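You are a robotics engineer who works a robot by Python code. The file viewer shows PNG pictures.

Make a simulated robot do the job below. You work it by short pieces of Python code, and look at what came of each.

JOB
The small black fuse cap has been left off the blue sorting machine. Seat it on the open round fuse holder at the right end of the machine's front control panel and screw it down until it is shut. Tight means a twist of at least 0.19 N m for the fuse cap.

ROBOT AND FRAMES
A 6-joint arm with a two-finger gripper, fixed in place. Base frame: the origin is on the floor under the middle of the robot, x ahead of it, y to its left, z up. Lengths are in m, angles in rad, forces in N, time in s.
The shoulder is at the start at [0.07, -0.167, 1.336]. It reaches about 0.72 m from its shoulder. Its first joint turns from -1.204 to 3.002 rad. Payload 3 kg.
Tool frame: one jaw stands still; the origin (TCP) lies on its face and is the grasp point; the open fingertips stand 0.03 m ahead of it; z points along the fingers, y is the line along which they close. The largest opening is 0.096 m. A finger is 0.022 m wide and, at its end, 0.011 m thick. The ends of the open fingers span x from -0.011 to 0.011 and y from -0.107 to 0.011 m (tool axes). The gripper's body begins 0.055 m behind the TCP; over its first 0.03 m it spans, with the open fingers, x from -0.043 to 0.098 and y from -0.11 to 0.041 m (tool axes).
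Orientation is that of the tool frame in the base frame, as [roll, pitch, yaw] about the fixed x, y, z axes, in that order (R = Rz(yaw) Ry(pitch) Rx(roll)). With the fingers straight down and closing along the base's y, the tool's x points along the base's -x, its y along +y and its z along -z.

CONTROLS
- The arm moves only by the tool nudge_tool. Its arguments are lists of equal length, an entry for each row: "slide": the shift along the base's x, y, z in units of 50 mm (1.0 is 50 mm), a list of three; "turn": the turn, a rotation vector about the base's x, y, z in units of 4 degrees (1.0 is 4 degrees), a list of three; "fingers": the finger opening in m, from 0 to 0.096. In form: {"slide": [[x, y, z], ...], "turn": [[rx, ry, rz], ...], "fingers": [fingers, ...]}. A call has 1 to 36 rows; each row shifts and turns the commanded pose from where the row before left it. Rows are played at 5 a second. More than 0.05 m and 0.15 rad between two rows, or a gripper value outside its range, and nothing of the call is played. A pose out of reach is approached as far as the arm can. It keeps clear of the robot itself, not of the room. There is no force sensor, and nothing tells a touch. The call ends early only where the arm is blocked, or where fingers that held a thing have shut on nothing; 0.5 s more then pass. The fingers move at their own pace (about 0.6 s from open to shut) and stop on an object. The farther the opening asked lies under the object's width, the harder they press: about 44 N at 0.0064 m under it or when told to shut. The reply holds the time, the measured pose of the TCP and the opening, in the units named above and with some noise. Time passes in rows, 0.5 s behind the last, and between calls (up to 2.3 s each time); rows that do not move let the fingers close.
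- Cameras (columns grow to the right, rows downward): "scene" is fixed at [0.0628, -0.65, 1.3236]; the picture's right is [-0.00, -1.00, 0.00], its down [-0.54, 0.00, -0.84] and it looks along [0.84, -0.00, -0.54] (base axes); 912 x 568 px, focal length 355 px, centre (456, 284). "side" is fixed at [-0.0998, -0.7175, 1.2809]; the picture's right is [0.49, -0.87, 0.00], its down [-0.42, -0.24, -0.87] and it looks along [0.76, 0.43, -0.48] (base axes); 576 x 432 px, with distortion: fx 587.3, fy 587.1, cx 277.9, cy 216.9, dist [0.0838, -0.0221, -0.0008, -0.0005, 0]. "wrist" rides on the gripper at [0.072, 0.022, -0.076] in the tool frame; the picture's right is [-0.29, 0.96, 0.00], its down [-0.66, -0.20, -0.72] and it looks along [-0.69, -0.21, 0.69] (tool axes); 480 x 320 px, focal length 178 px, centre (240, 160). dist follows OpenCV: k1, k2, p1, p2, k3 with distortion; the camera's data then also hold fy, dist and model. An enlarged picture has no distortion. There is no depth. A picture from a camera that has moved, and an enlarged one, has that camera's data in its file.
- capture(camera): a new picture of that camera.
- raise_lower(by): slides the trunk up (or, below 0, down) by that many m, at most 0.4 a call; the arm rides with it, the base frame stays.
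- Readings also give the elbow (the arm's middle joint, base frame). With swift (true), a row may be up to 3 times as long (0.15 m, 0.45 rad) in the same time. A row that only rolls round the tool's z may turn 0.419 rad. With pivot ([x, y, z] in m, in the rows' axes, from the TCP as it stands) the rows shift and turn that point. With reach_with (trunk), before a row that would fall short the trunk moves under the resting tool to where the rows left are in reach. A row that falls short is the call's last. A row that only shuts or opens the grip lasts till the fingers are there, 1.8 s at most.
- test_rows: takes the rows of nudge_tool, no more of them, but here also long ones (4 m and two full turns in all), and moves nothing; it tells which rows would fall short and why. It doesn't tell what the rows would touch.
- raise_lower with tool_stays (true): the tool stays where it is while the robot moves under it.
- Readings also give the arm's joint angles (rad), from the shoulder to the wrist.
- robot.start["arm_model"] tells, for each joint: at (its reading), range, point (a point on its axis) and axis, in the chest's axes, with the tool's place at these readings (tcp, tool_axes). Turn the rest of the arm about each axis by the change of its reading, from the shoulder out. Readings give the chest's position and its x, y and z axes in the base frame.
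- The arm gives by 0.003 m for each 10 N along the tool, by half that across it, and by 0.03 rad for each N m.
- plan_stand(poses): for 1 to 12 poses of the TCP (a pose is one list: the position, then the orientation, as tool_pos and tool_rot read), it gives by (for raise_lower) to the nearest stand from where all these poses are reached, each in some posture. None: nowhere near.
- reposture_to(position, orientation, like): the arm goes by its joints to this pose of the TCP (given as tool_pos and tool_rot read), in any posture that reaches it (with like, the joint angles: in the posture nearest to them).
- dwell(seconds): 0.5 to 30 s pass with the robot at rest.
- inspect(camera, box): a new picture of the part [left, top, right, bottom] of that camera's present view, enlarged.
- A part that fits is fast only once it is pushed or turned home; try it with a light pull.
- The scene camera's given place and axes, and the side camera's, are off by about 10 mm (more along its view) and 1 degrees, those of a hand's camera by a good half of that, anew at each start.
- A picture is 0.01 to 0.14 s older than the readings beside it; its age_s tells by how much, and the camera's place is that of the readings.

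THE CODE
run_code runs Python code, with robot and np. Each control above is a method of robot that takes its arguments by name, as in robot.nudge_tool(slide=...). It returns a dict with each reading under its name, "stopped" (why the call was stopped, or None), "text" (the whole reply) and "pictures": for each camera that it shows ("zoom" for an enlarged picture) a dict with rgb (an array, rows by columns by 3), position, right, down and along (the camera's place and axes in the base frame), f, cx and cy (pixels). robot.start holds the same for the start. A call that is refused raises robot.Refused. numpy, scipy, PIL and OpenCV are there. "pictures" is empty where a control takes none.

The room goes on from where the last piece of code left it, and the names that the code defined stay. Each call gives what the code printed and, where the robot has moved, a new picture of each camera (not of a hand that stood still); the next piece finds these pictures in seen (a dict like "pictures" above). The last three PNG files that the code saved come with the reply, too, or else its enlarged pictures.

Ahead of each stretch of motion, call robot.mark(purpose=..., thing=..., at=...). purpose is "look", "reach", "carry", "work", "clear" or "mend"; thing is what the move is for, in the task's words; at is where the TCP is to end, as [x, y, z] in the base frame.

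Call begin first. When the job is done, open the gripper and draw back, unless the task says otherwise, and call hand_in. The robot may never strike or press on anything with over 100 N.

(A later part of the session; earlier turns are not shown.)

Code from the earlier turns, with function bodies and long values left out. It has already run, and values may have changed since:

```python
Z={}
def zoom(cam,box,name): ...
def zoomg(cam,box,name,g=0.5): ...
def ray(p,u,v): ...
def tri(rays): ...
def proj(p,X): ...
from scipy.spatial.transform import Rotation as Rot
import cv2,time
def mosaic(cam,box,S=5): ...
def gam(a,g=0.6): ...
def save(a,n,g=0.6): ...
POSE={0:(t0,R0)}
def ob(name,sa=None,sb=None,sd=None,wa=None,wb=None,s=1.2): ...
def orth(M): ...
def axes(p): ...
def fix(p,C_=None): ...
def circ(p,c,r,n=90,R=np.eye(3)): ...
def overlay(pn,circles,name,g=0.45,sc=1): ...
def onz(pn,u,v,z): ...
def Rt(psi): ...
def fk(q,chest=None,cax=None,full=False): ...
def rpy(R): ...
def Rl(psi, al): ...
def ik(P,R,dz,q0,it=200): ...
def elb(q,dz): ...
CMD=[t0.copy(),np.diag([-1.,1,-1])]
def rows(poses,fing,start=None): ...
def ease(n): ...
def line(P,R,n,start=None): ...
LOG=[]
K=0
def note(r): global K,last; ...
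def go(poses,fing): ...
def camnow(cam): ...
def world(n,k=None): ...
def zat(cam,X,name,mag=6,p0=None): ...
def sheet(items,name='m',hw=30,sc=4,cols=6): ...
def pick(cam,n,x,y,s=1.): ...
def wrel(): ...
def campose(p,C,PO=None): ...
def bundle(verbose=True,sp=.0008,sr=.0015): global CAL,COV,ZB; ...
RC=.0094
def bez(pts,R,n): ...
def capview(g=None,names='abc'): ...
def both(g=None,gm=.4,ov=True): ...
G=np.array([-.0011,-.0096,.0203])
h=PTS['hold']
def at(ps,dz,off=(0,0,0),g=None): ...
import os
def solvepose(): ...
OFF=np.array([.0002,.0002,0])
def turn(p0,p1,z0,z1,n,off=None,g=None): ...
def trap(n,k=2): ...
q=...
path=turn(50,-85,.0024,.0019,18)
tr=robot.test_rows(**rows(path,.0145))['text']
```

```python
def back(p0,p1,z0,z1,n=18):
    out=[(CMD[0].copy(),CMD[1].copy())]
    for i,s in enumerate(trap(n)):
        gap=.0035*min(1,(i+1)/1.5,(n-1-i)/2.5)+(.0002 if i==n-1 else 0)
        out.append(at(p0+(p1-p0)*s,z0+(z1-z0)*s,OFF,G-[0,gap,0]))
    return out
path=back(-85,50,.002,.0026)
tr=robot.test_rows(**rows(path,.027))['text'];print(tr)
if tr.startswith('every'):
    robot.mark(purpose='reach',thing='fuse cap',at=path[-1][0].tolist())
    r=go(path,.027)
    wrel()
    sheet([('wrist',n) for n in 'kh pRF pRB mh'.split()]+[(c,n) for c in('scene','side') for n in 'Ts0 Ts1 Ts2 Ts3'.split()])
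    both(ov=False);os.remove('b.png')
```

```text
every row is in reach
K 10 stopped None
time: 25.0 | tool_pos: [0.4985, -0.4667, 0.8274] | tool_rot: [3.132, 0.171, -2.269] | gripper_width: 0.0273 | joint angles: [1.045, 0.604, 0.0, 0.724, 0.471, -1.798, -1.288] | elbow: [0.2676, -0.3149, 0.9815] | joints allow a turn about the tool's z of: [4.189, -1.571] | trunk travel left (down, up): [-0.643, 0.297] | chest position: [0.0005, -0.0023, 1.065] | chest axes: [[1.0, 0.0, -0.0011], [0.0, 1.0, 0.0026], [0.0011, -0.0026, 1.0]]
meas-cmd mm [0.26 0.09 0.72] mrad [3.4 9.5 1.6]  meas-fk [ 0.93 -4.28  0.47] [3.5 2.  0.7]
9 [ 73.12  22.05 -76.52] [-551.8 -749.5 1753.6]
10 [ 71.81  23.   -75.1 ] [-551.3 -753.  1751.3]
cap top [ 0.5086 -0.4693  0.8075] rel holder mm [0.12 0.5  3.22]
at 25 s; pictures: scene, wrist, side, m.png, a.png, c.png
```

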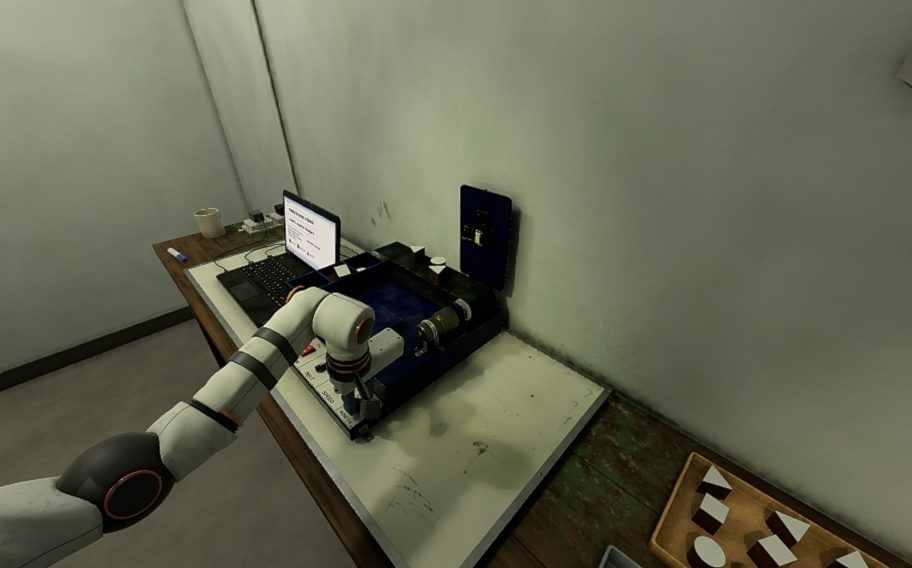

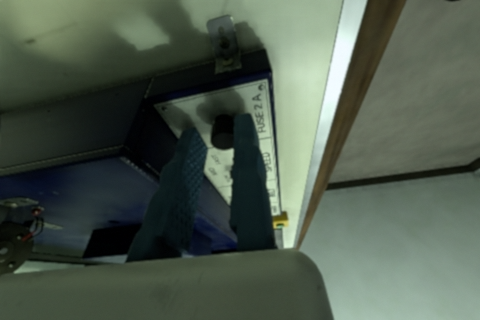

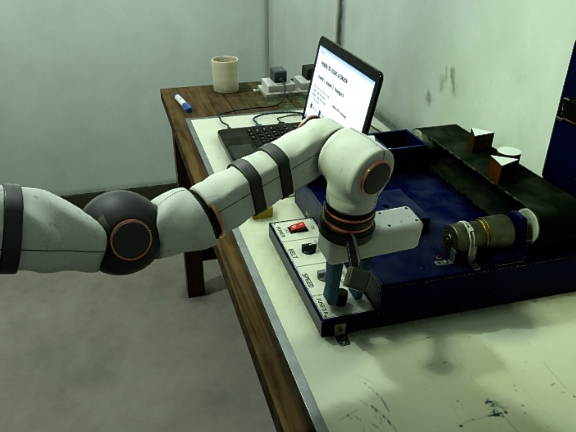

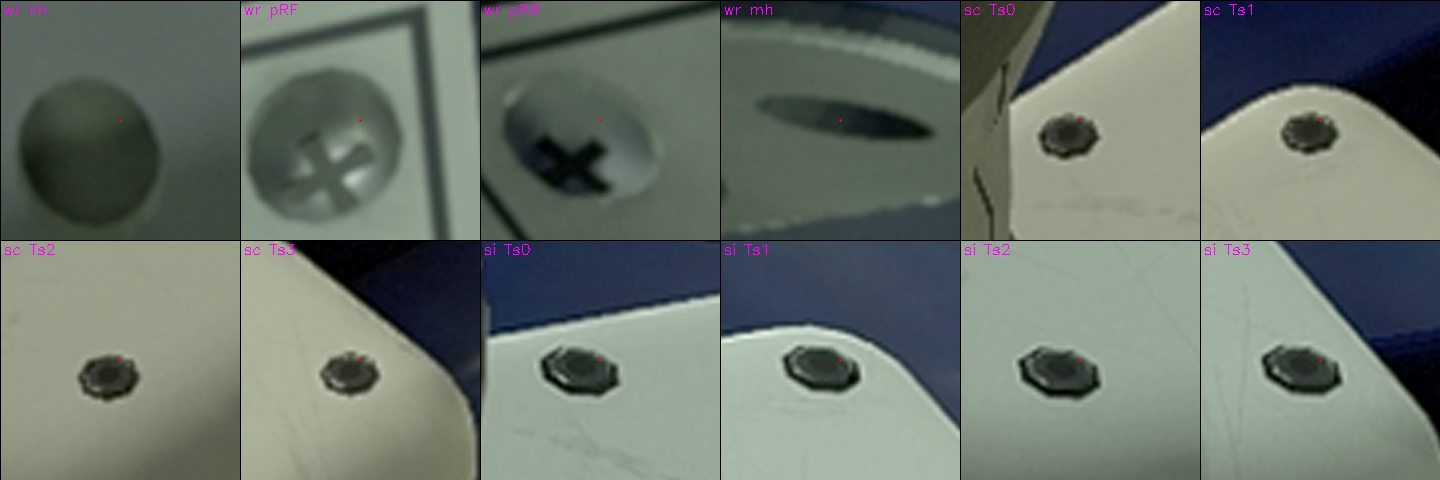

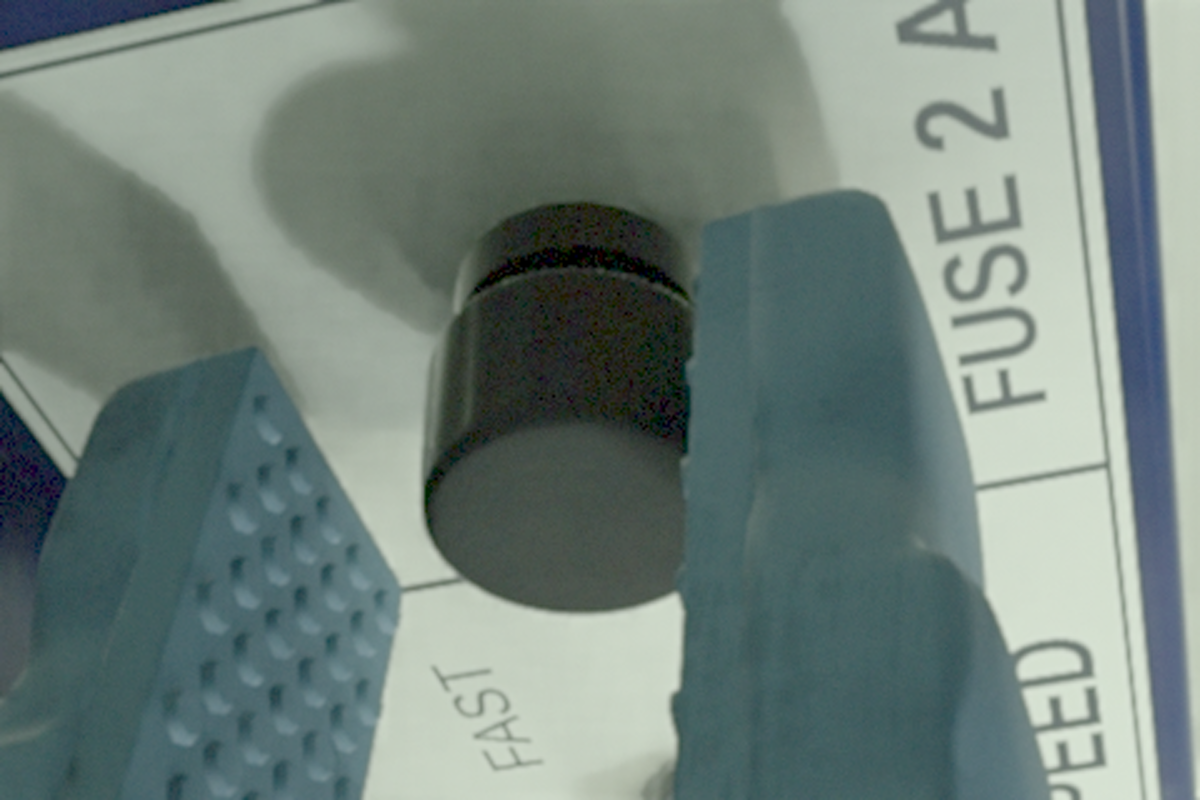

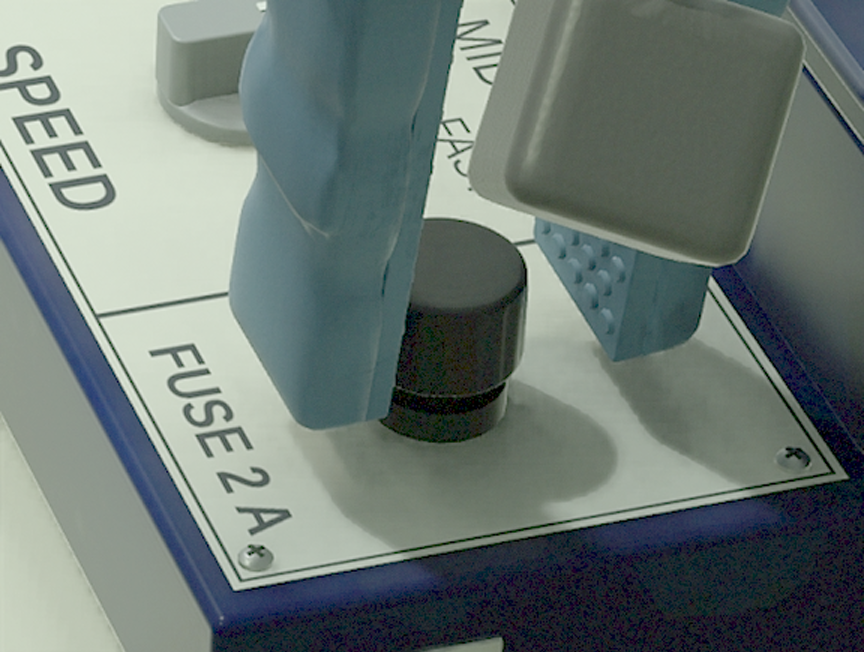

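```python
for n,x,y,s in [('kh',90,166,1.5),('pRF',326,157,2),('pRB',576,149,2),('mh',845,118,1.5)]: pick('wrist',n,x,y,s)
for n,x,y in [('Ts0',1069,133),('Ts1',1310,131),('Ts2',109,375),('Ts3',351,372)]: pick('scene',n,x,y,.7)
for n,x,y in [('Ts0',581,367),('Ts1',823,365),('Ts2',1061,368),('Ts3',1303,366)]: pick('side',n,x,y,1)
solvepose()
F=.0155
p0=at(50,.0024,OFF,G+[0,.0007,0])
path=[p0,p0]+[at(50-135*s,.0022-.0013*s,OFF,G+[0,.0007*max(0,1-(i+1)/3),0]) for i,s in enumerate(trap(18))]
fg=[.022]+[F]*19
tr=robot.test_rows(**rows(path,fg))['text'];print(tr)
if tr.startswith('every'):
    robot.mark(purpose='work',thing='fuse cap',at=path[-1][0].tolist())
    r=go(path,fg)
    wrel()
    sheet([('wrist',n) for n in 'bC fs pRF mh'.split()]+[(c,n) for c in('scene','side') for n in 'Ts0 Ts1 Ts2 Ts3'.split()])
    both(ov=False);os.remove('b.png')
```

```text
cost 2.54 12 corr [-1.38  0.3   0.02 -1.49 -1.79  0.3 ] sd [0.15 0.07 0.15 0.95 1.24 1.01]
grip point - holder mm [-1.23  0.77  3.26] cmd [0.05 0.33 2.6 ] rot err mrad [1.9 7.7 1.9]
every row is in reach
K 11 stopped None
time: 29.9 | tool_pos: [0.5179, -0.4632, 0.8254] | tool_rot: [-3.141, 0.174, 1.661] | gripper_width: 0.0185 | joint angles: [1.086, 0.443, 0.0, 0.644, 0.044, -1.689, 1.098] | elbow: [0.2932, -0.2802, 0.9814] | joints allow a turn about the tool's z of: [1.92, -4.014] | trunk travel left (down, up): [-0.643, 0.297] | chest position: [0.0026, -0.0021, 1.0658] | chest axes: [[1.0, 0.0, -0.0006], [0.0, 1.0, 0.0021], [0.0006, -0.0021, 1.0]]
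meas-cmd mm [0.03 0.93 0.42] mrad [0.5 0.6 2.8]  meas-fk [-2.02 -3.06 -0.68] [ 3.6 -1.  -0.3]
10 [ 71.15  21.63 -75.03] [-552.7 -751.4 1753. ]
11 [ 73.35  21.44 -76.06] [-555.3 -749.5 1750.1]
cap top [ 0.5087 -0.4686  0.8056] rel holder mm [0.23 1.12 1.33]
at 30 s; pictures: scene, wrist, side, m.png, a.png, c.png
```

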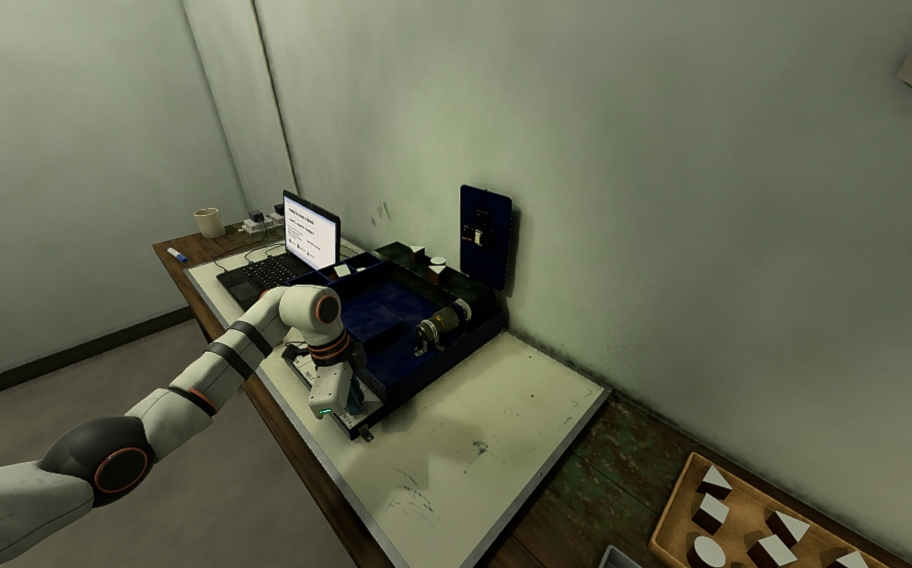

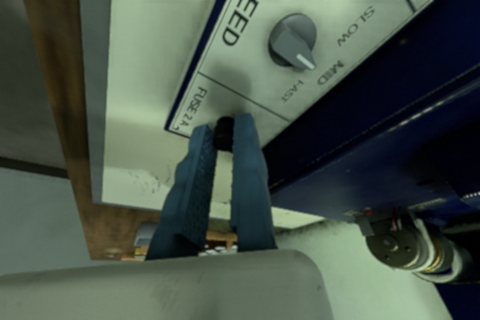

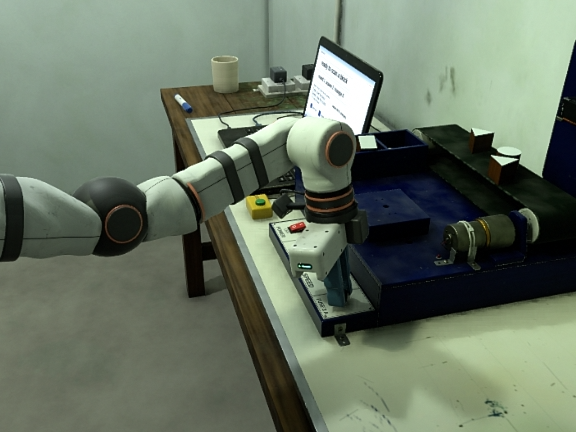

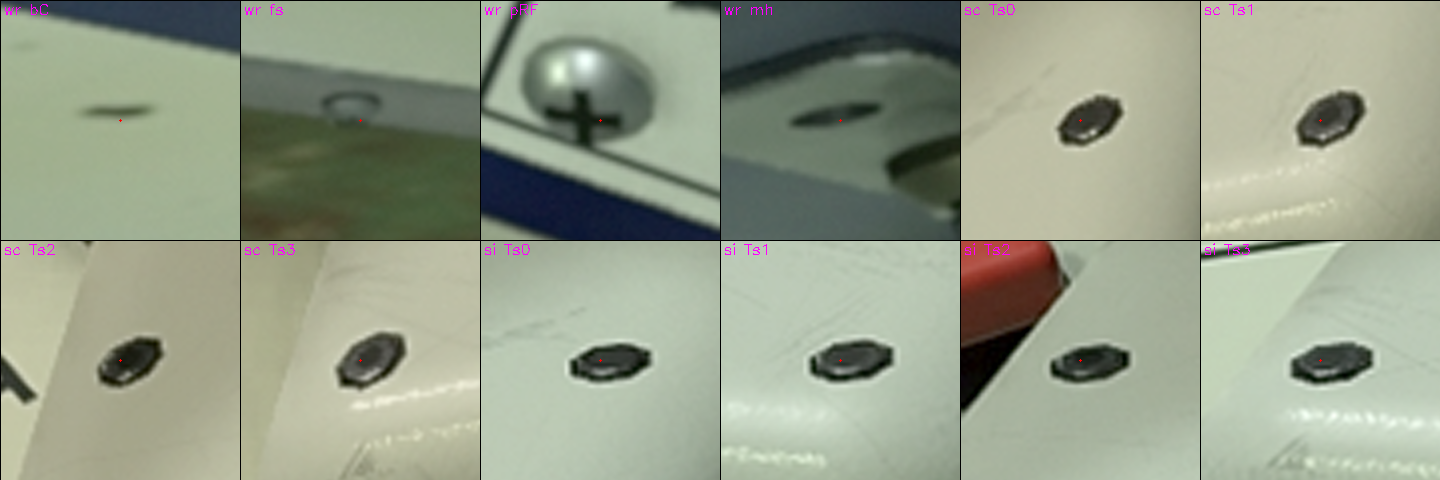

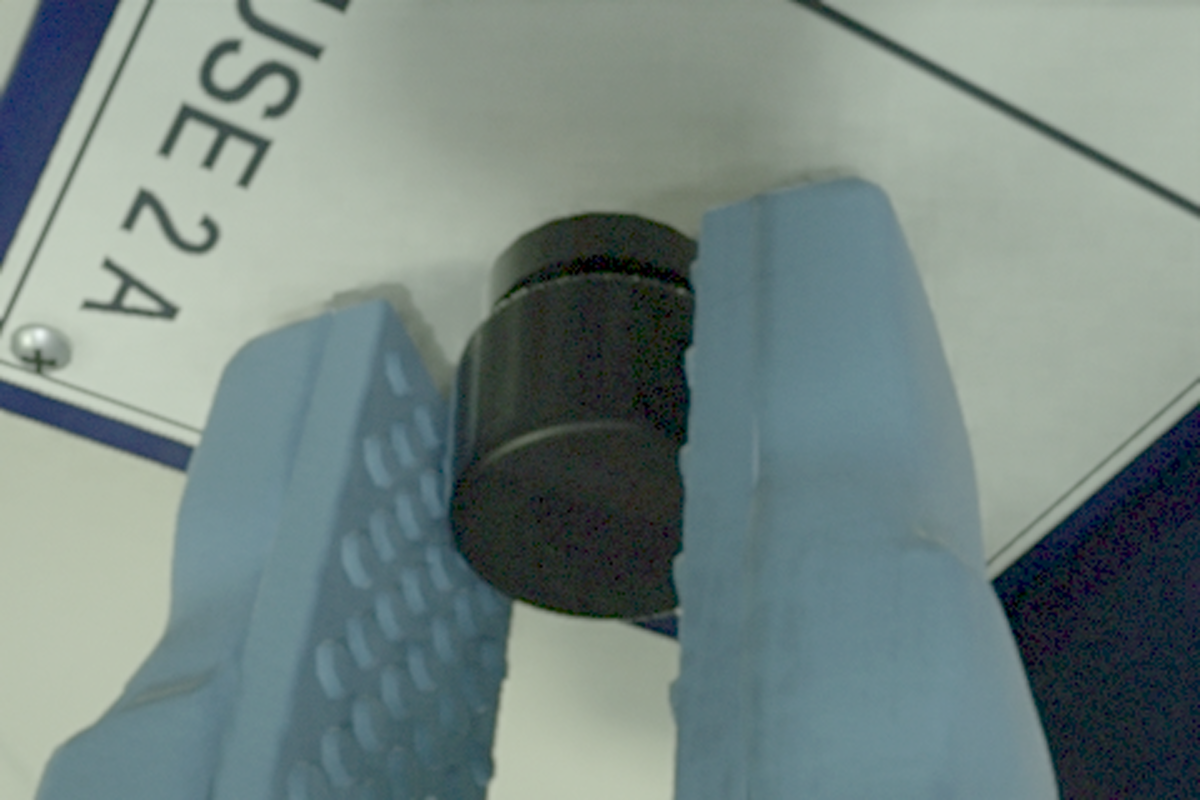

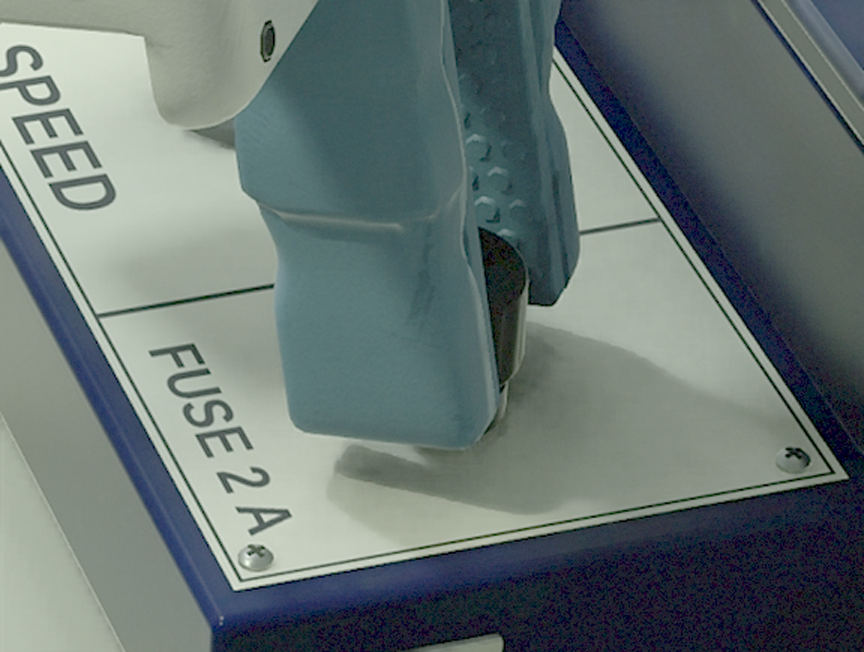

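```python
for n,x,y,s in [('bC',118,111,1),('fs',352,111,2),('pRF',586,101,2),('mh',836,114,1.2)]: pick('wrist',n,x,y,s)
for n,x,y in [('Ts0',1091,118),('Ts1',1330,117),('Ts2',130,360),('Ts3',371,358)]: pick('scene',n,x,y,.7)
for n,x,y in [('Ts0',610,358),('Ts1',851,356),('Ts2',1089,359),('Ts3',1332,358)]: pick('side',n,x,y,1)
solvepose()
def avgzoom(cam,box,name,n=8):
    ps=[robot.inspect(camera=cam,box=box)['pictures']['zoom'] for i in range(n)]
    p=dict(ps[0]);p['rgb']=np.mean([q['rgb'] for q in ps],0);p['cam']=cam;p['k']=K;Z[name]=p
    print('noise',np.std(ps[0]['rgb'].astype(float)-ps[1]['rgb']));return p
p=avgzoom('wrist',[192,110,258,154],'rib11')
save(cv2.resize(p['rgb'],None,fx=2.5,fy=2.5,interpolation=cv2.INTER_CUBIC).clip(0,255),'a',.4)
def unwrap(pn,ztop,a0=-100,a1=100):
    p=fix(Z[pn]);t,R=POSE[p['k']];az=np.arctan2(R[1,0],R[0,0])
    A=np.radians(np.arange(a0,a1,.2))+az;zz=np.arange(.001,-.013,-.0001)
    X=h+np.stack(np.broadcast_arrays(.0094*np.cos(A)[None],.0094*np.sin(A)[None],(ztop+zz)[:,None]),-1)
    d=X-p['position'];z=d@p['along'];u=p['cx']+p['f']*(d@p['right'])/z-.5;v=p['cy']+p['f']*(d@p['down'])/z-.5
    return cv2.remap(p['rgb'].astype(np.float32),u.astype(np.float32),v.astype(np.float32),cv2.INTER_CUBIC).clip(0,255)
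U=[unwrap('wristb8',.0035),unwrap('wristb9',.0023),unwrap('wristb10',.0023),unwrap('wristb11',.0018),unwrap('rib11',.0018)]
save((np.vstack(U)*4).clip(0,255),'b',.6)
```

```text
cost 2.57 12 corr [ 0.09 -0.63  0.12 -1.    0.28  0.59] sd [0.15 0.11 0.16 1.03 0.96 0.91]
grip point - holder mm [0.32 0.46 1.45] cmd [0.2 0.2 0.9] rot err mrad [-0.5  0.9  3.4]
noise 1.15104364761021
at 30 s; pictures: a.png, b.png
```

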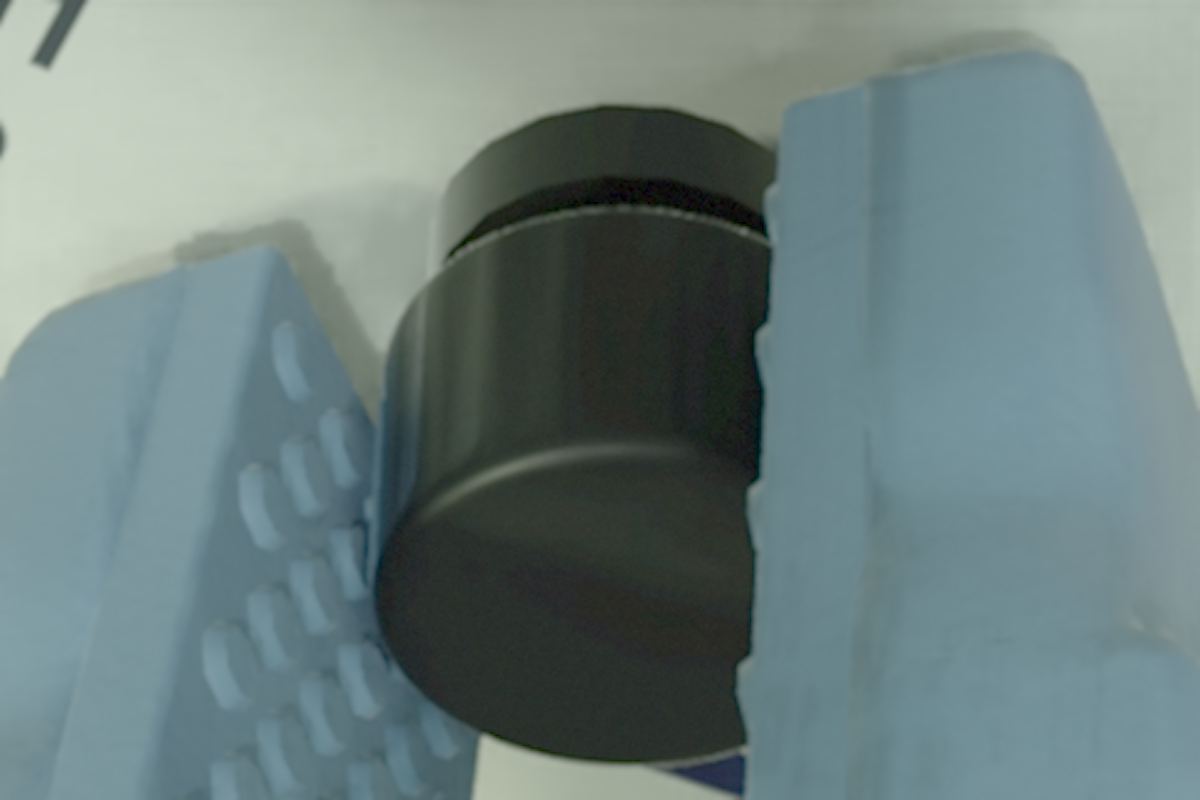

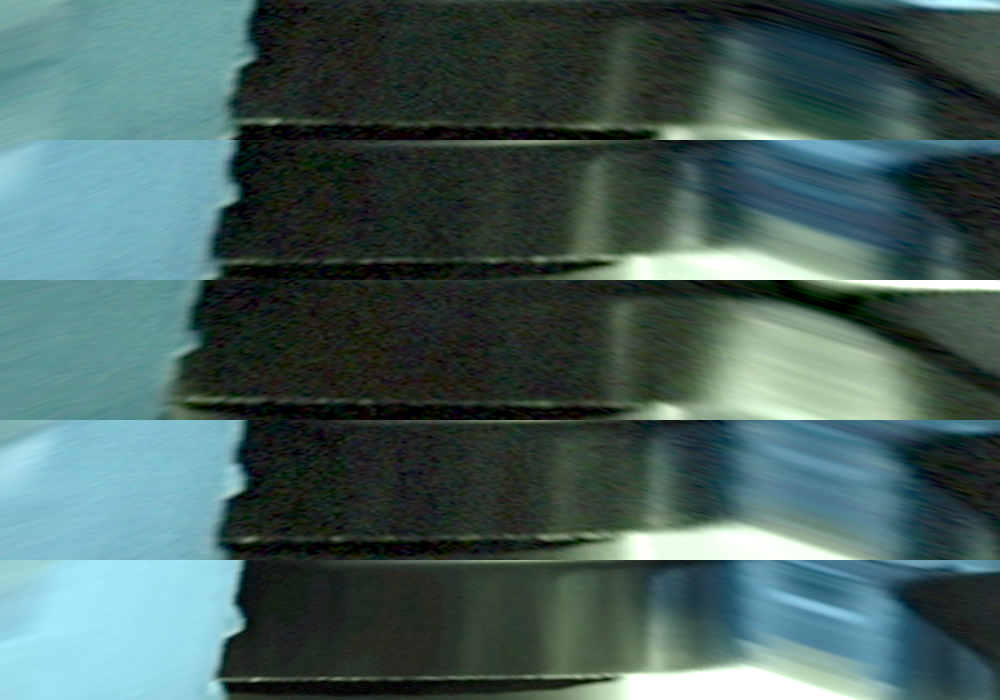

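```python
avgzoom('side',[323,283,359,310],'srib11')
F=.0123
path=[(CMD[0].copy(),CMD[1].copy())]+[at(-85-8*s,.0009,OFF) for s in (.35,.7,1)]
tr=robot.test_rows(**rows(path,F))['text'];print(tr)
if tr.startswith('every'):
    robot.mark(purpose='work',thing='fuse cap',at=path[-1][0].tolist())
    r=go(path,F)
    wrel()
    sheet([('wrist',n) for n in 'bC fs pRF mh'.split()]+[(c,n) for c in('scene','side') for n in 'Ts0 Ts1 Ts2 Ts3'.split()])
    p=avgzoom('wrist',[192,110,258,154],'rib12');avgzoom('side',[323,283,359,310],'srib12')
    save(cv2.resize(p['rgb'],None,fx=2.5,fy=2.5,interpolation=cv2.INTER_CUBIC).clip(0,255),'a',.4)
    save(np.hstack([Z['srib11']['rgb'],Z['srib12']['rgb']]),'b',.4)
```

```text
noise 1.1019069785001065
every row is in reach
K 12 stopped None
time: 31.3 | tool_pos: [0.517, -0.4651, 0.8251] | tool_rot: [-3.137, 0.171, 1.532] | gripper_width: 0.0176 | joint angles: [1.171, 0.433, 0.0, 0.492, 0.0, -1.639, 1.213] | elbow: [0.2998, -0.277, 1.002] | joints allow a turn about the tool's z of: [1.745, -4.189] | trunk travel left (down, up): [-0.643, 0.297] | chest position: [0.0021, -0.0021, 1.0657] | chest axes: [[1.0, -0.0001, -0.0002], [0.0001, 1.0, 0.0021], [0.0002, -0.0021, 1.0]]
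meas-cmd mm [-1.54  0.36  0.12] mrad [ 3.7  4.4 12.8]  meas-fk [-3.38 -2.75 -1.11] [3.3 0.2 0.9]
11 [ 73.91  21.43 -76.13] [-554.4 -748.9 1751. ]
12 [ 72.93  23.97 -76.74] [-552.7 -750.4 1753. ]
noise 2.011475392141729
noise 1.1003897918588634
at 31 s; pictures: scene, wrist, side, m.png, a.png, b.png
```

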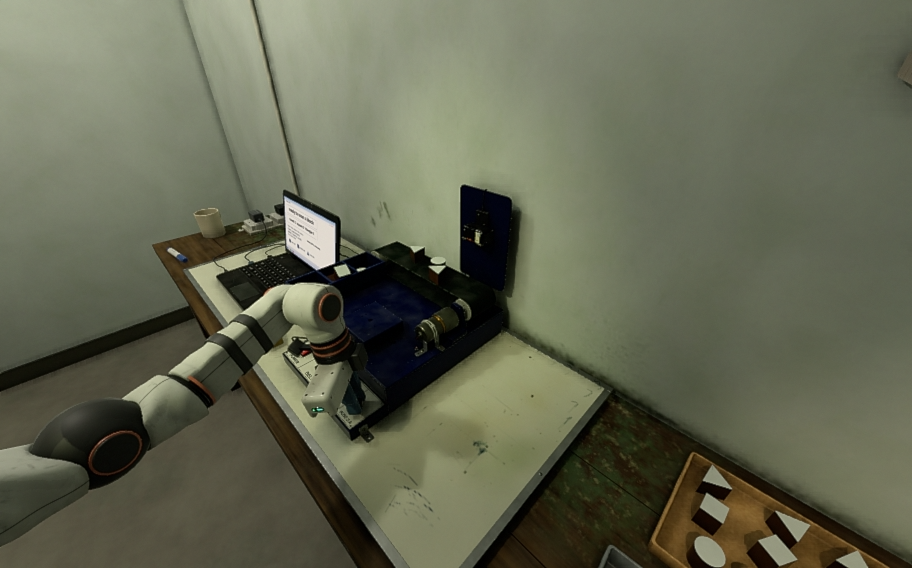

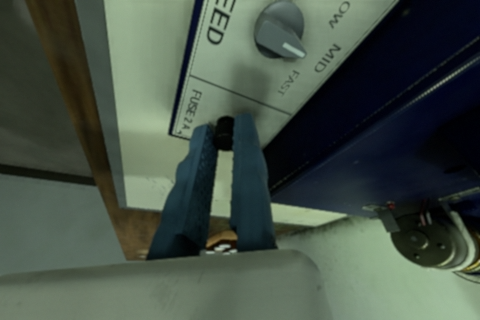

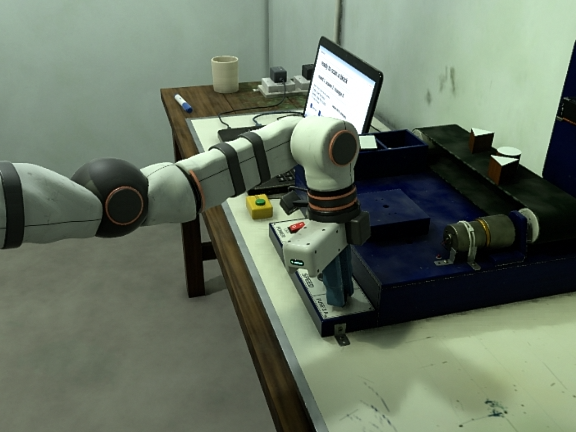

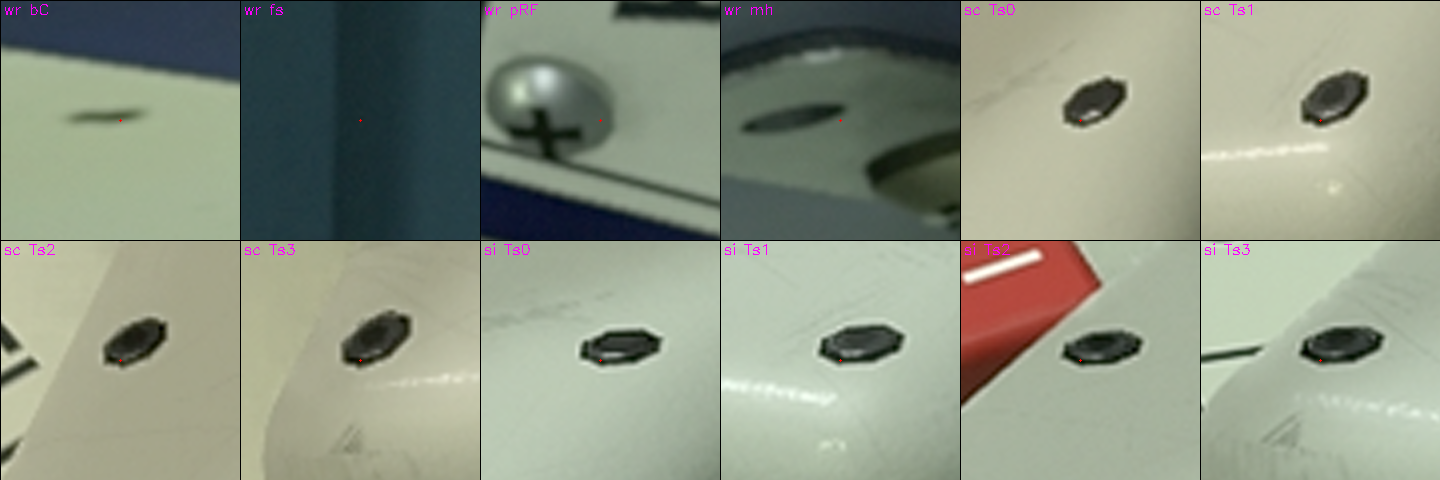

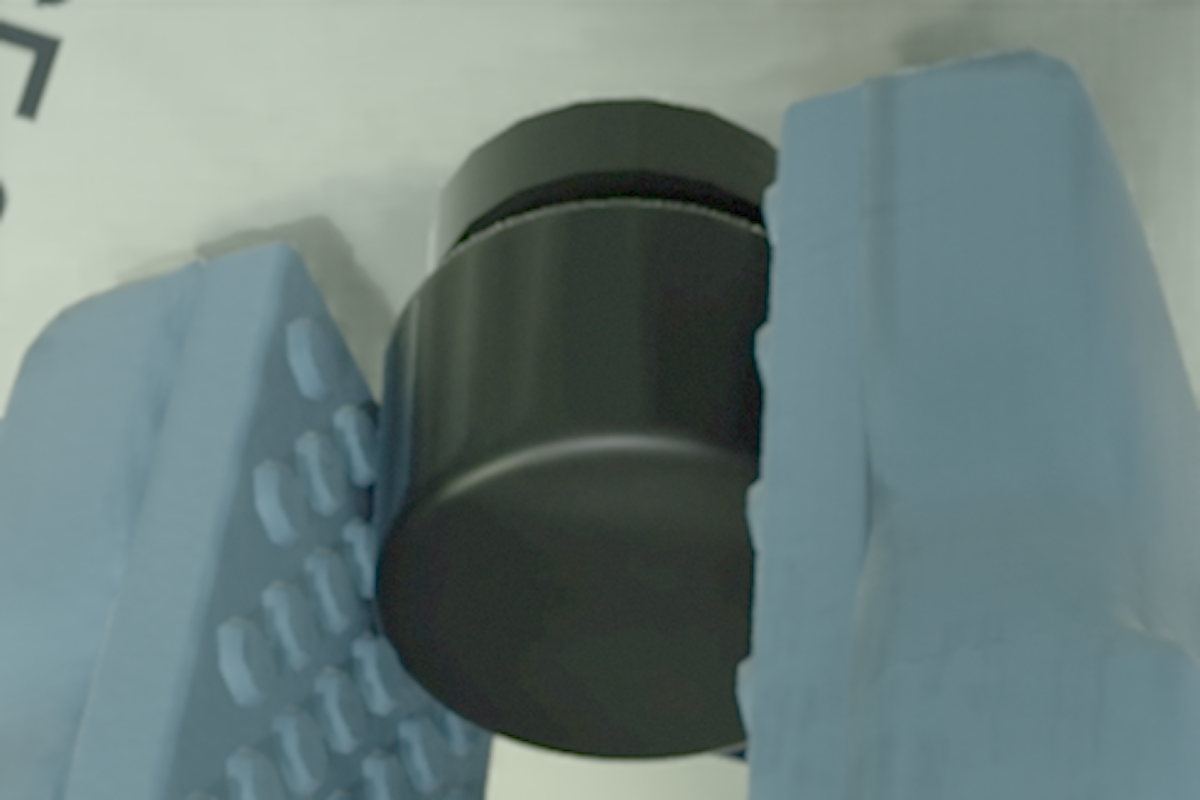

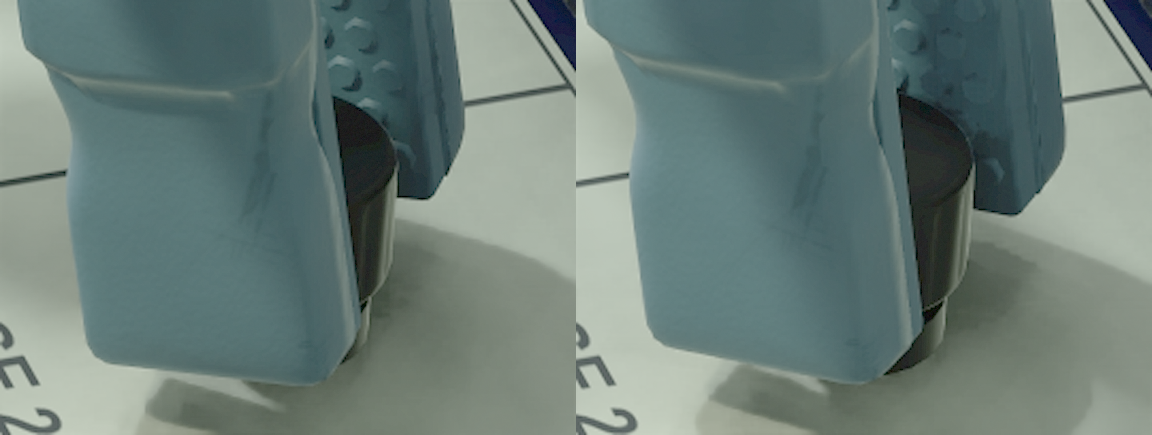

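```python
for n,x,y,s in [('bC',107,117,1),('pRF',548,116,2),('mh',794,118,1.2)]: pick('wrist',n,x,y,s)
for n,x,y in [('Ts0',1095,100),('Ts1',1334,96),('Ts2',135,340),('Ts3',376,335)]: pick('scene',n,x,y,.7)
for n,x,y in [('Ts0',621,344),('Ts1',861,340),('Ts2',1102,344),('Ts3',1342,340)]: pick('side',n,x,y,1)
solvepose()
for k,P,R,rd in LOG:
    if k in(8,9,10,11,12):
        qm=np.array(rd['joint angles']);pm,Rm=fk(qm,np.array(robot.start['chest position'])+[0,0,-.27])
        q,e=ik(pm,R,-.27,qm);print(k,'joint reading - ik of aimed attitude, mrad',((qm-q)*1e3).round(1),round(e,5))
U=[unwrap('rib11',.0018),unwrap('rib12',.0018)]
save((np.vstack(U)*4).clip(0,255),'b',.6)
cr=[cv2.resize(Z[n]['rgb'][80:380,310:420],None,fx=4,fy=3,interpolation=cv2.INTER_CUBIC) for n in('srib11','srib12')]
save((np.hstack(cr)*2.5).clip(0,255),'a',.55)
for n in('srib11','srib12'):
    p=fix(Z[n]);A=np.radians(np.arange(215,290,1.5));zz=np.arange(-.002,-.009,-.0002)
    X=h+np.stack(np.broadcast_arrays(.0095*np.cos(A)[None],.0095*np.sin(A)[None],(.0018+zz)[:,None]),-1)+[.0001,-.0003,0]
    d=X-p['position'];z=d@p['along'];u=p['cx']+p['f']*(d@p['right'])/z-.5;v=p['cy']+p['f']*(d@p['down'])/z-.5
    print(n,cv2.remap(p['rgb'].mean(2).astype(np.float32),u.astype(np.float32),v.astype(np.float32),cv2.INTER_CUBIC).mean(0).round(0).astype(int))
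```

```text
cost 2.63 11 corr [ 1.55 -0.47  0.23 -0.09  0.45 -0.58] sd [0.16 0.1  0.14 0.92 0.95 0.98]
grip point - holder mm [0.16 0.04 1.28] cmd [0.2 0.2 0.9] rot err mrad [ 3.7  4.8 12.2]
8 joint reading - ik of aimed attitude, mrad [ 1.4 -1.3  0.  -1.9 -3.8  0.  -2.7] 0.0
9 joint reading - ik of aimed attitude, mrad [ 1.8 -2.4  0.  -4.2 -7.3  1.4 -0.2] 0.0
10 joint reading - ik of aimed attitude, mrad [ 13.8  -4.4   0.  -21.4 -12.8   2.   -7.3] 0.0
11 joint reading - ik of aimed attitude, mrad [-1.3 -0.8  0.   1.9 -2.3 -0.1 -2.8] 0.0
12 joint reading - ik of aimed attitude, mrad [  6.2  -0.6   0.  -10.9  -2.4   3.3 -13.4] 0.0
srib11 [21 22 23 23 23 23 23 24 24 25 27 32 35 33 34 33 26 18 12  8  5  3  4  3  2  2  2  2  3  3  3  4  6 10 16 24 31 31 28 25 26 31 36 42 46 49 50 50 49
 48]
srib12 [25 25 26 28 32 34 38 38 34 28 25 21 15 11  6  2  2  3  3  4  4  3  2  2  2  2  3  3  3  4  6 10 15 22 31 31 25 20 19 23 27 32 38 44 50 55 56 55 53
 51]
at 31 s; pictures: b.png, a.png
```

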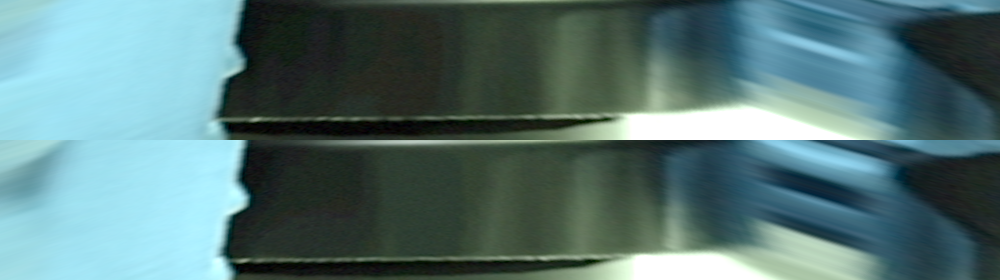

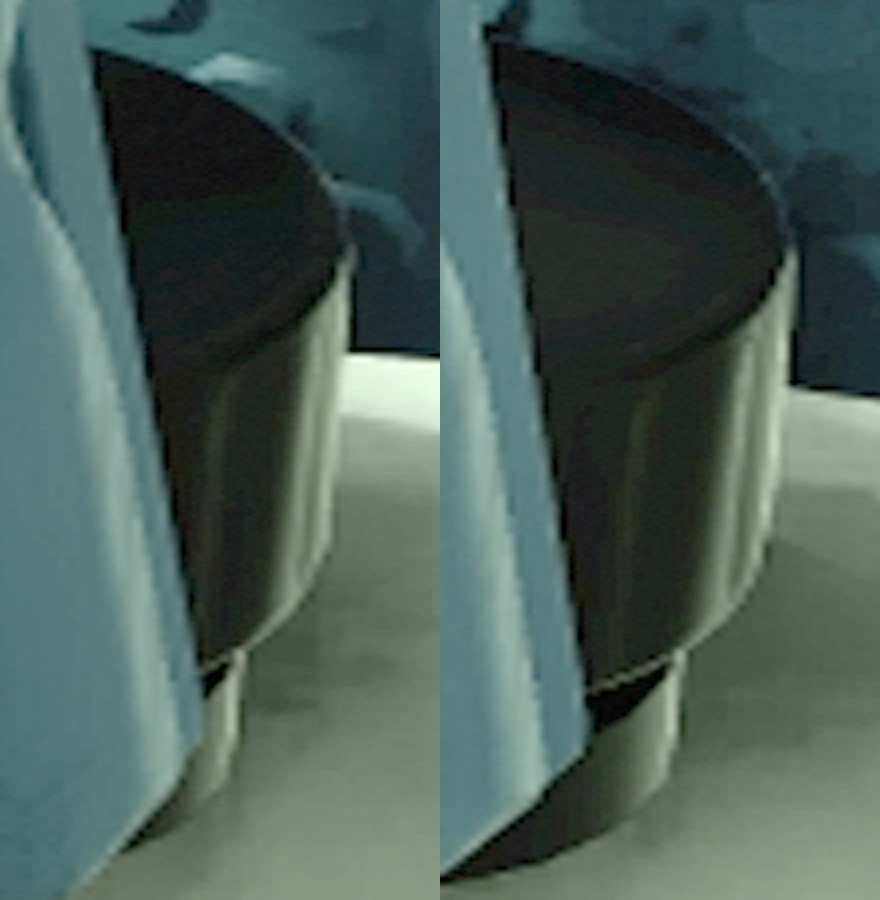

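```python
gm=np.array([-.0005,-RC,.0255]);piv=CMD[0]+CMD[1]@gm
path=[]
for a in(3,5,6):
    R=CMD[1]@Rot.from_euler('z',a,degrees=True).as_matrix();path.append((piv-R@gm,R))
print(Rot.from_matrix(path[-1][1]@CMD[1].T).as_rotvec(degrees=True))
qm=np.array(last['joint angles']);pm,Rm=fk(qm,np.array(robot.start['chest position'])+[0,0,-.27])
q,e=ik(pm+path[-1][0]-CMD[0],path[-1][1]@CMD[1].T@Rm,-.27,qm);print(q.round(3),e)
tr=robot.test_rows(**rows(path,F))['text'];print(tr)
if tr.startswith('every') and q[3]>.41:
    robot.mark(purpose='work',thing='fuse cap',at=path[-1][0].tolist())
    r=go(path,F)
    wrel()
    sheet([('wrist',n) for n in 'bC fs pRF mh'.split()]+[(c,n) for c in('scene','side') for n in 'Ts0 Ts1 Ts2 Ts3'.split()])
    p=avgzoom('wrist',[192,110,258,154],'rib13');avgzoom('side',[323,283,359,310],'srib13')
    save(cv2.resize(p['rgb'],None,fx=2.5,fy=2.5,interpolation=cv2.INTER_CUBIC).clip(0,255),'a',.4)
    cr=[cv2.resize(Z[n]['rgb'][80:380,310:420],None,fx=4,fy=3,interpolation=cv2.INTER_CUBIC) for n in('srib11','srib12','srib13')]
    save((np.hstack(cr)*2.5).clip(0,255),'b',.55)
    def prof(n):
        p=fix(Z[n]);A=np.radians(np.arange(230,290,1.5));zz=np.arange(-.002,-.009,-.0002)
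        X=h+np.stack(np.broadcast_arrays(.0095*np.cos(A)[None],.0095*np.sin(A)[None],(.0018+zz)[:,None]),-1)+[.0001,-.0003,0]
        d=X-p['position'];z=d@p['along'];u=p['cx']+p['f']*(d@p['right'])/z-.5;v=p['cy']+p['f']*(d@p['down'])/z-.5
        print(n,cv2.remap(p['rgb'].mean(2).astype(np.float32),u.astype(np.float32),v.astype(np.float32),cv2.INTER_CUBIC).mean(0).round(0).astype(int))
    for n in('srib11','srib12','srib13'):prof(n)
```

```text
[-0.05452826 -1.04046119 -5.90884652]
[ 1.178  0.434  0.     0.479 -0.002 -1.633  1.315] 9.28227433870359e-06
every row is in reach
K 13 stopped None
time: 32.3 | tool_pos: [0.5188, -0.4665, 0.8255] | tool_rot: [3.132, 0.17, 1.43] | gripper_width: 0.0176 | joint angles: [1.175, 0.433, 0.0, 0.485, -0.003, -1.639, 1.312] | elbow: [0.3009, -0.2776, 1.0024] | joints allow a turn about the tool's z of: [1.571, -4.189] | trunk travel left (down, up): [-0.643, 0.297] | chest position: [0.0026, -0.0026, 1.0658] | chest axes: [[1.0, 0.0, -0.0006], [0.0, 1.0, 0.0025], [0.0006, -0.0025, 1.0]]
meas-cmd mm [ 0.31 -0.07  0.35] mrad [ 4.8  8.1 16.4]  meas-fk [-1.45 -3.53 -0.58] [ 4.  -0.9  0.3]
12 [ 73.38  22.33 -76.6 ] [-553.2 -749.7 1752.8]
13 [ 72.68  20.86 -76.2 ] [-554.8 -750.5 1754.9]
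noise 1.6671538185754131
noise 1.0994625901577584
srib11 [27 32 35 33 34 33 26 18 12  8  5  3  4  3  2  2  2  2  3  3  3  4  6 10 16 24 31 31 28 25 26 31 36 42 46 49 50 50 49 48]
srib12 [25 21 15 11  6  2  2  3  3  4  4  3  2  2  2  2  3  3  3  4  6 10 15 22 31 31 25 20 19 23 27 32 38 44 50 55 56 55 53 51]
srib13 [ 2  3  3  3  3  3  3  3  4  5  4  3  3  3  3  3  3  4  4  6  9 14 20 28 35 31 23 19 21 25 29 35 40 46 50 53 52 50 48 45]
at 32 s; pictures: scene, wrist, side, m.png, a.png, b.png
```

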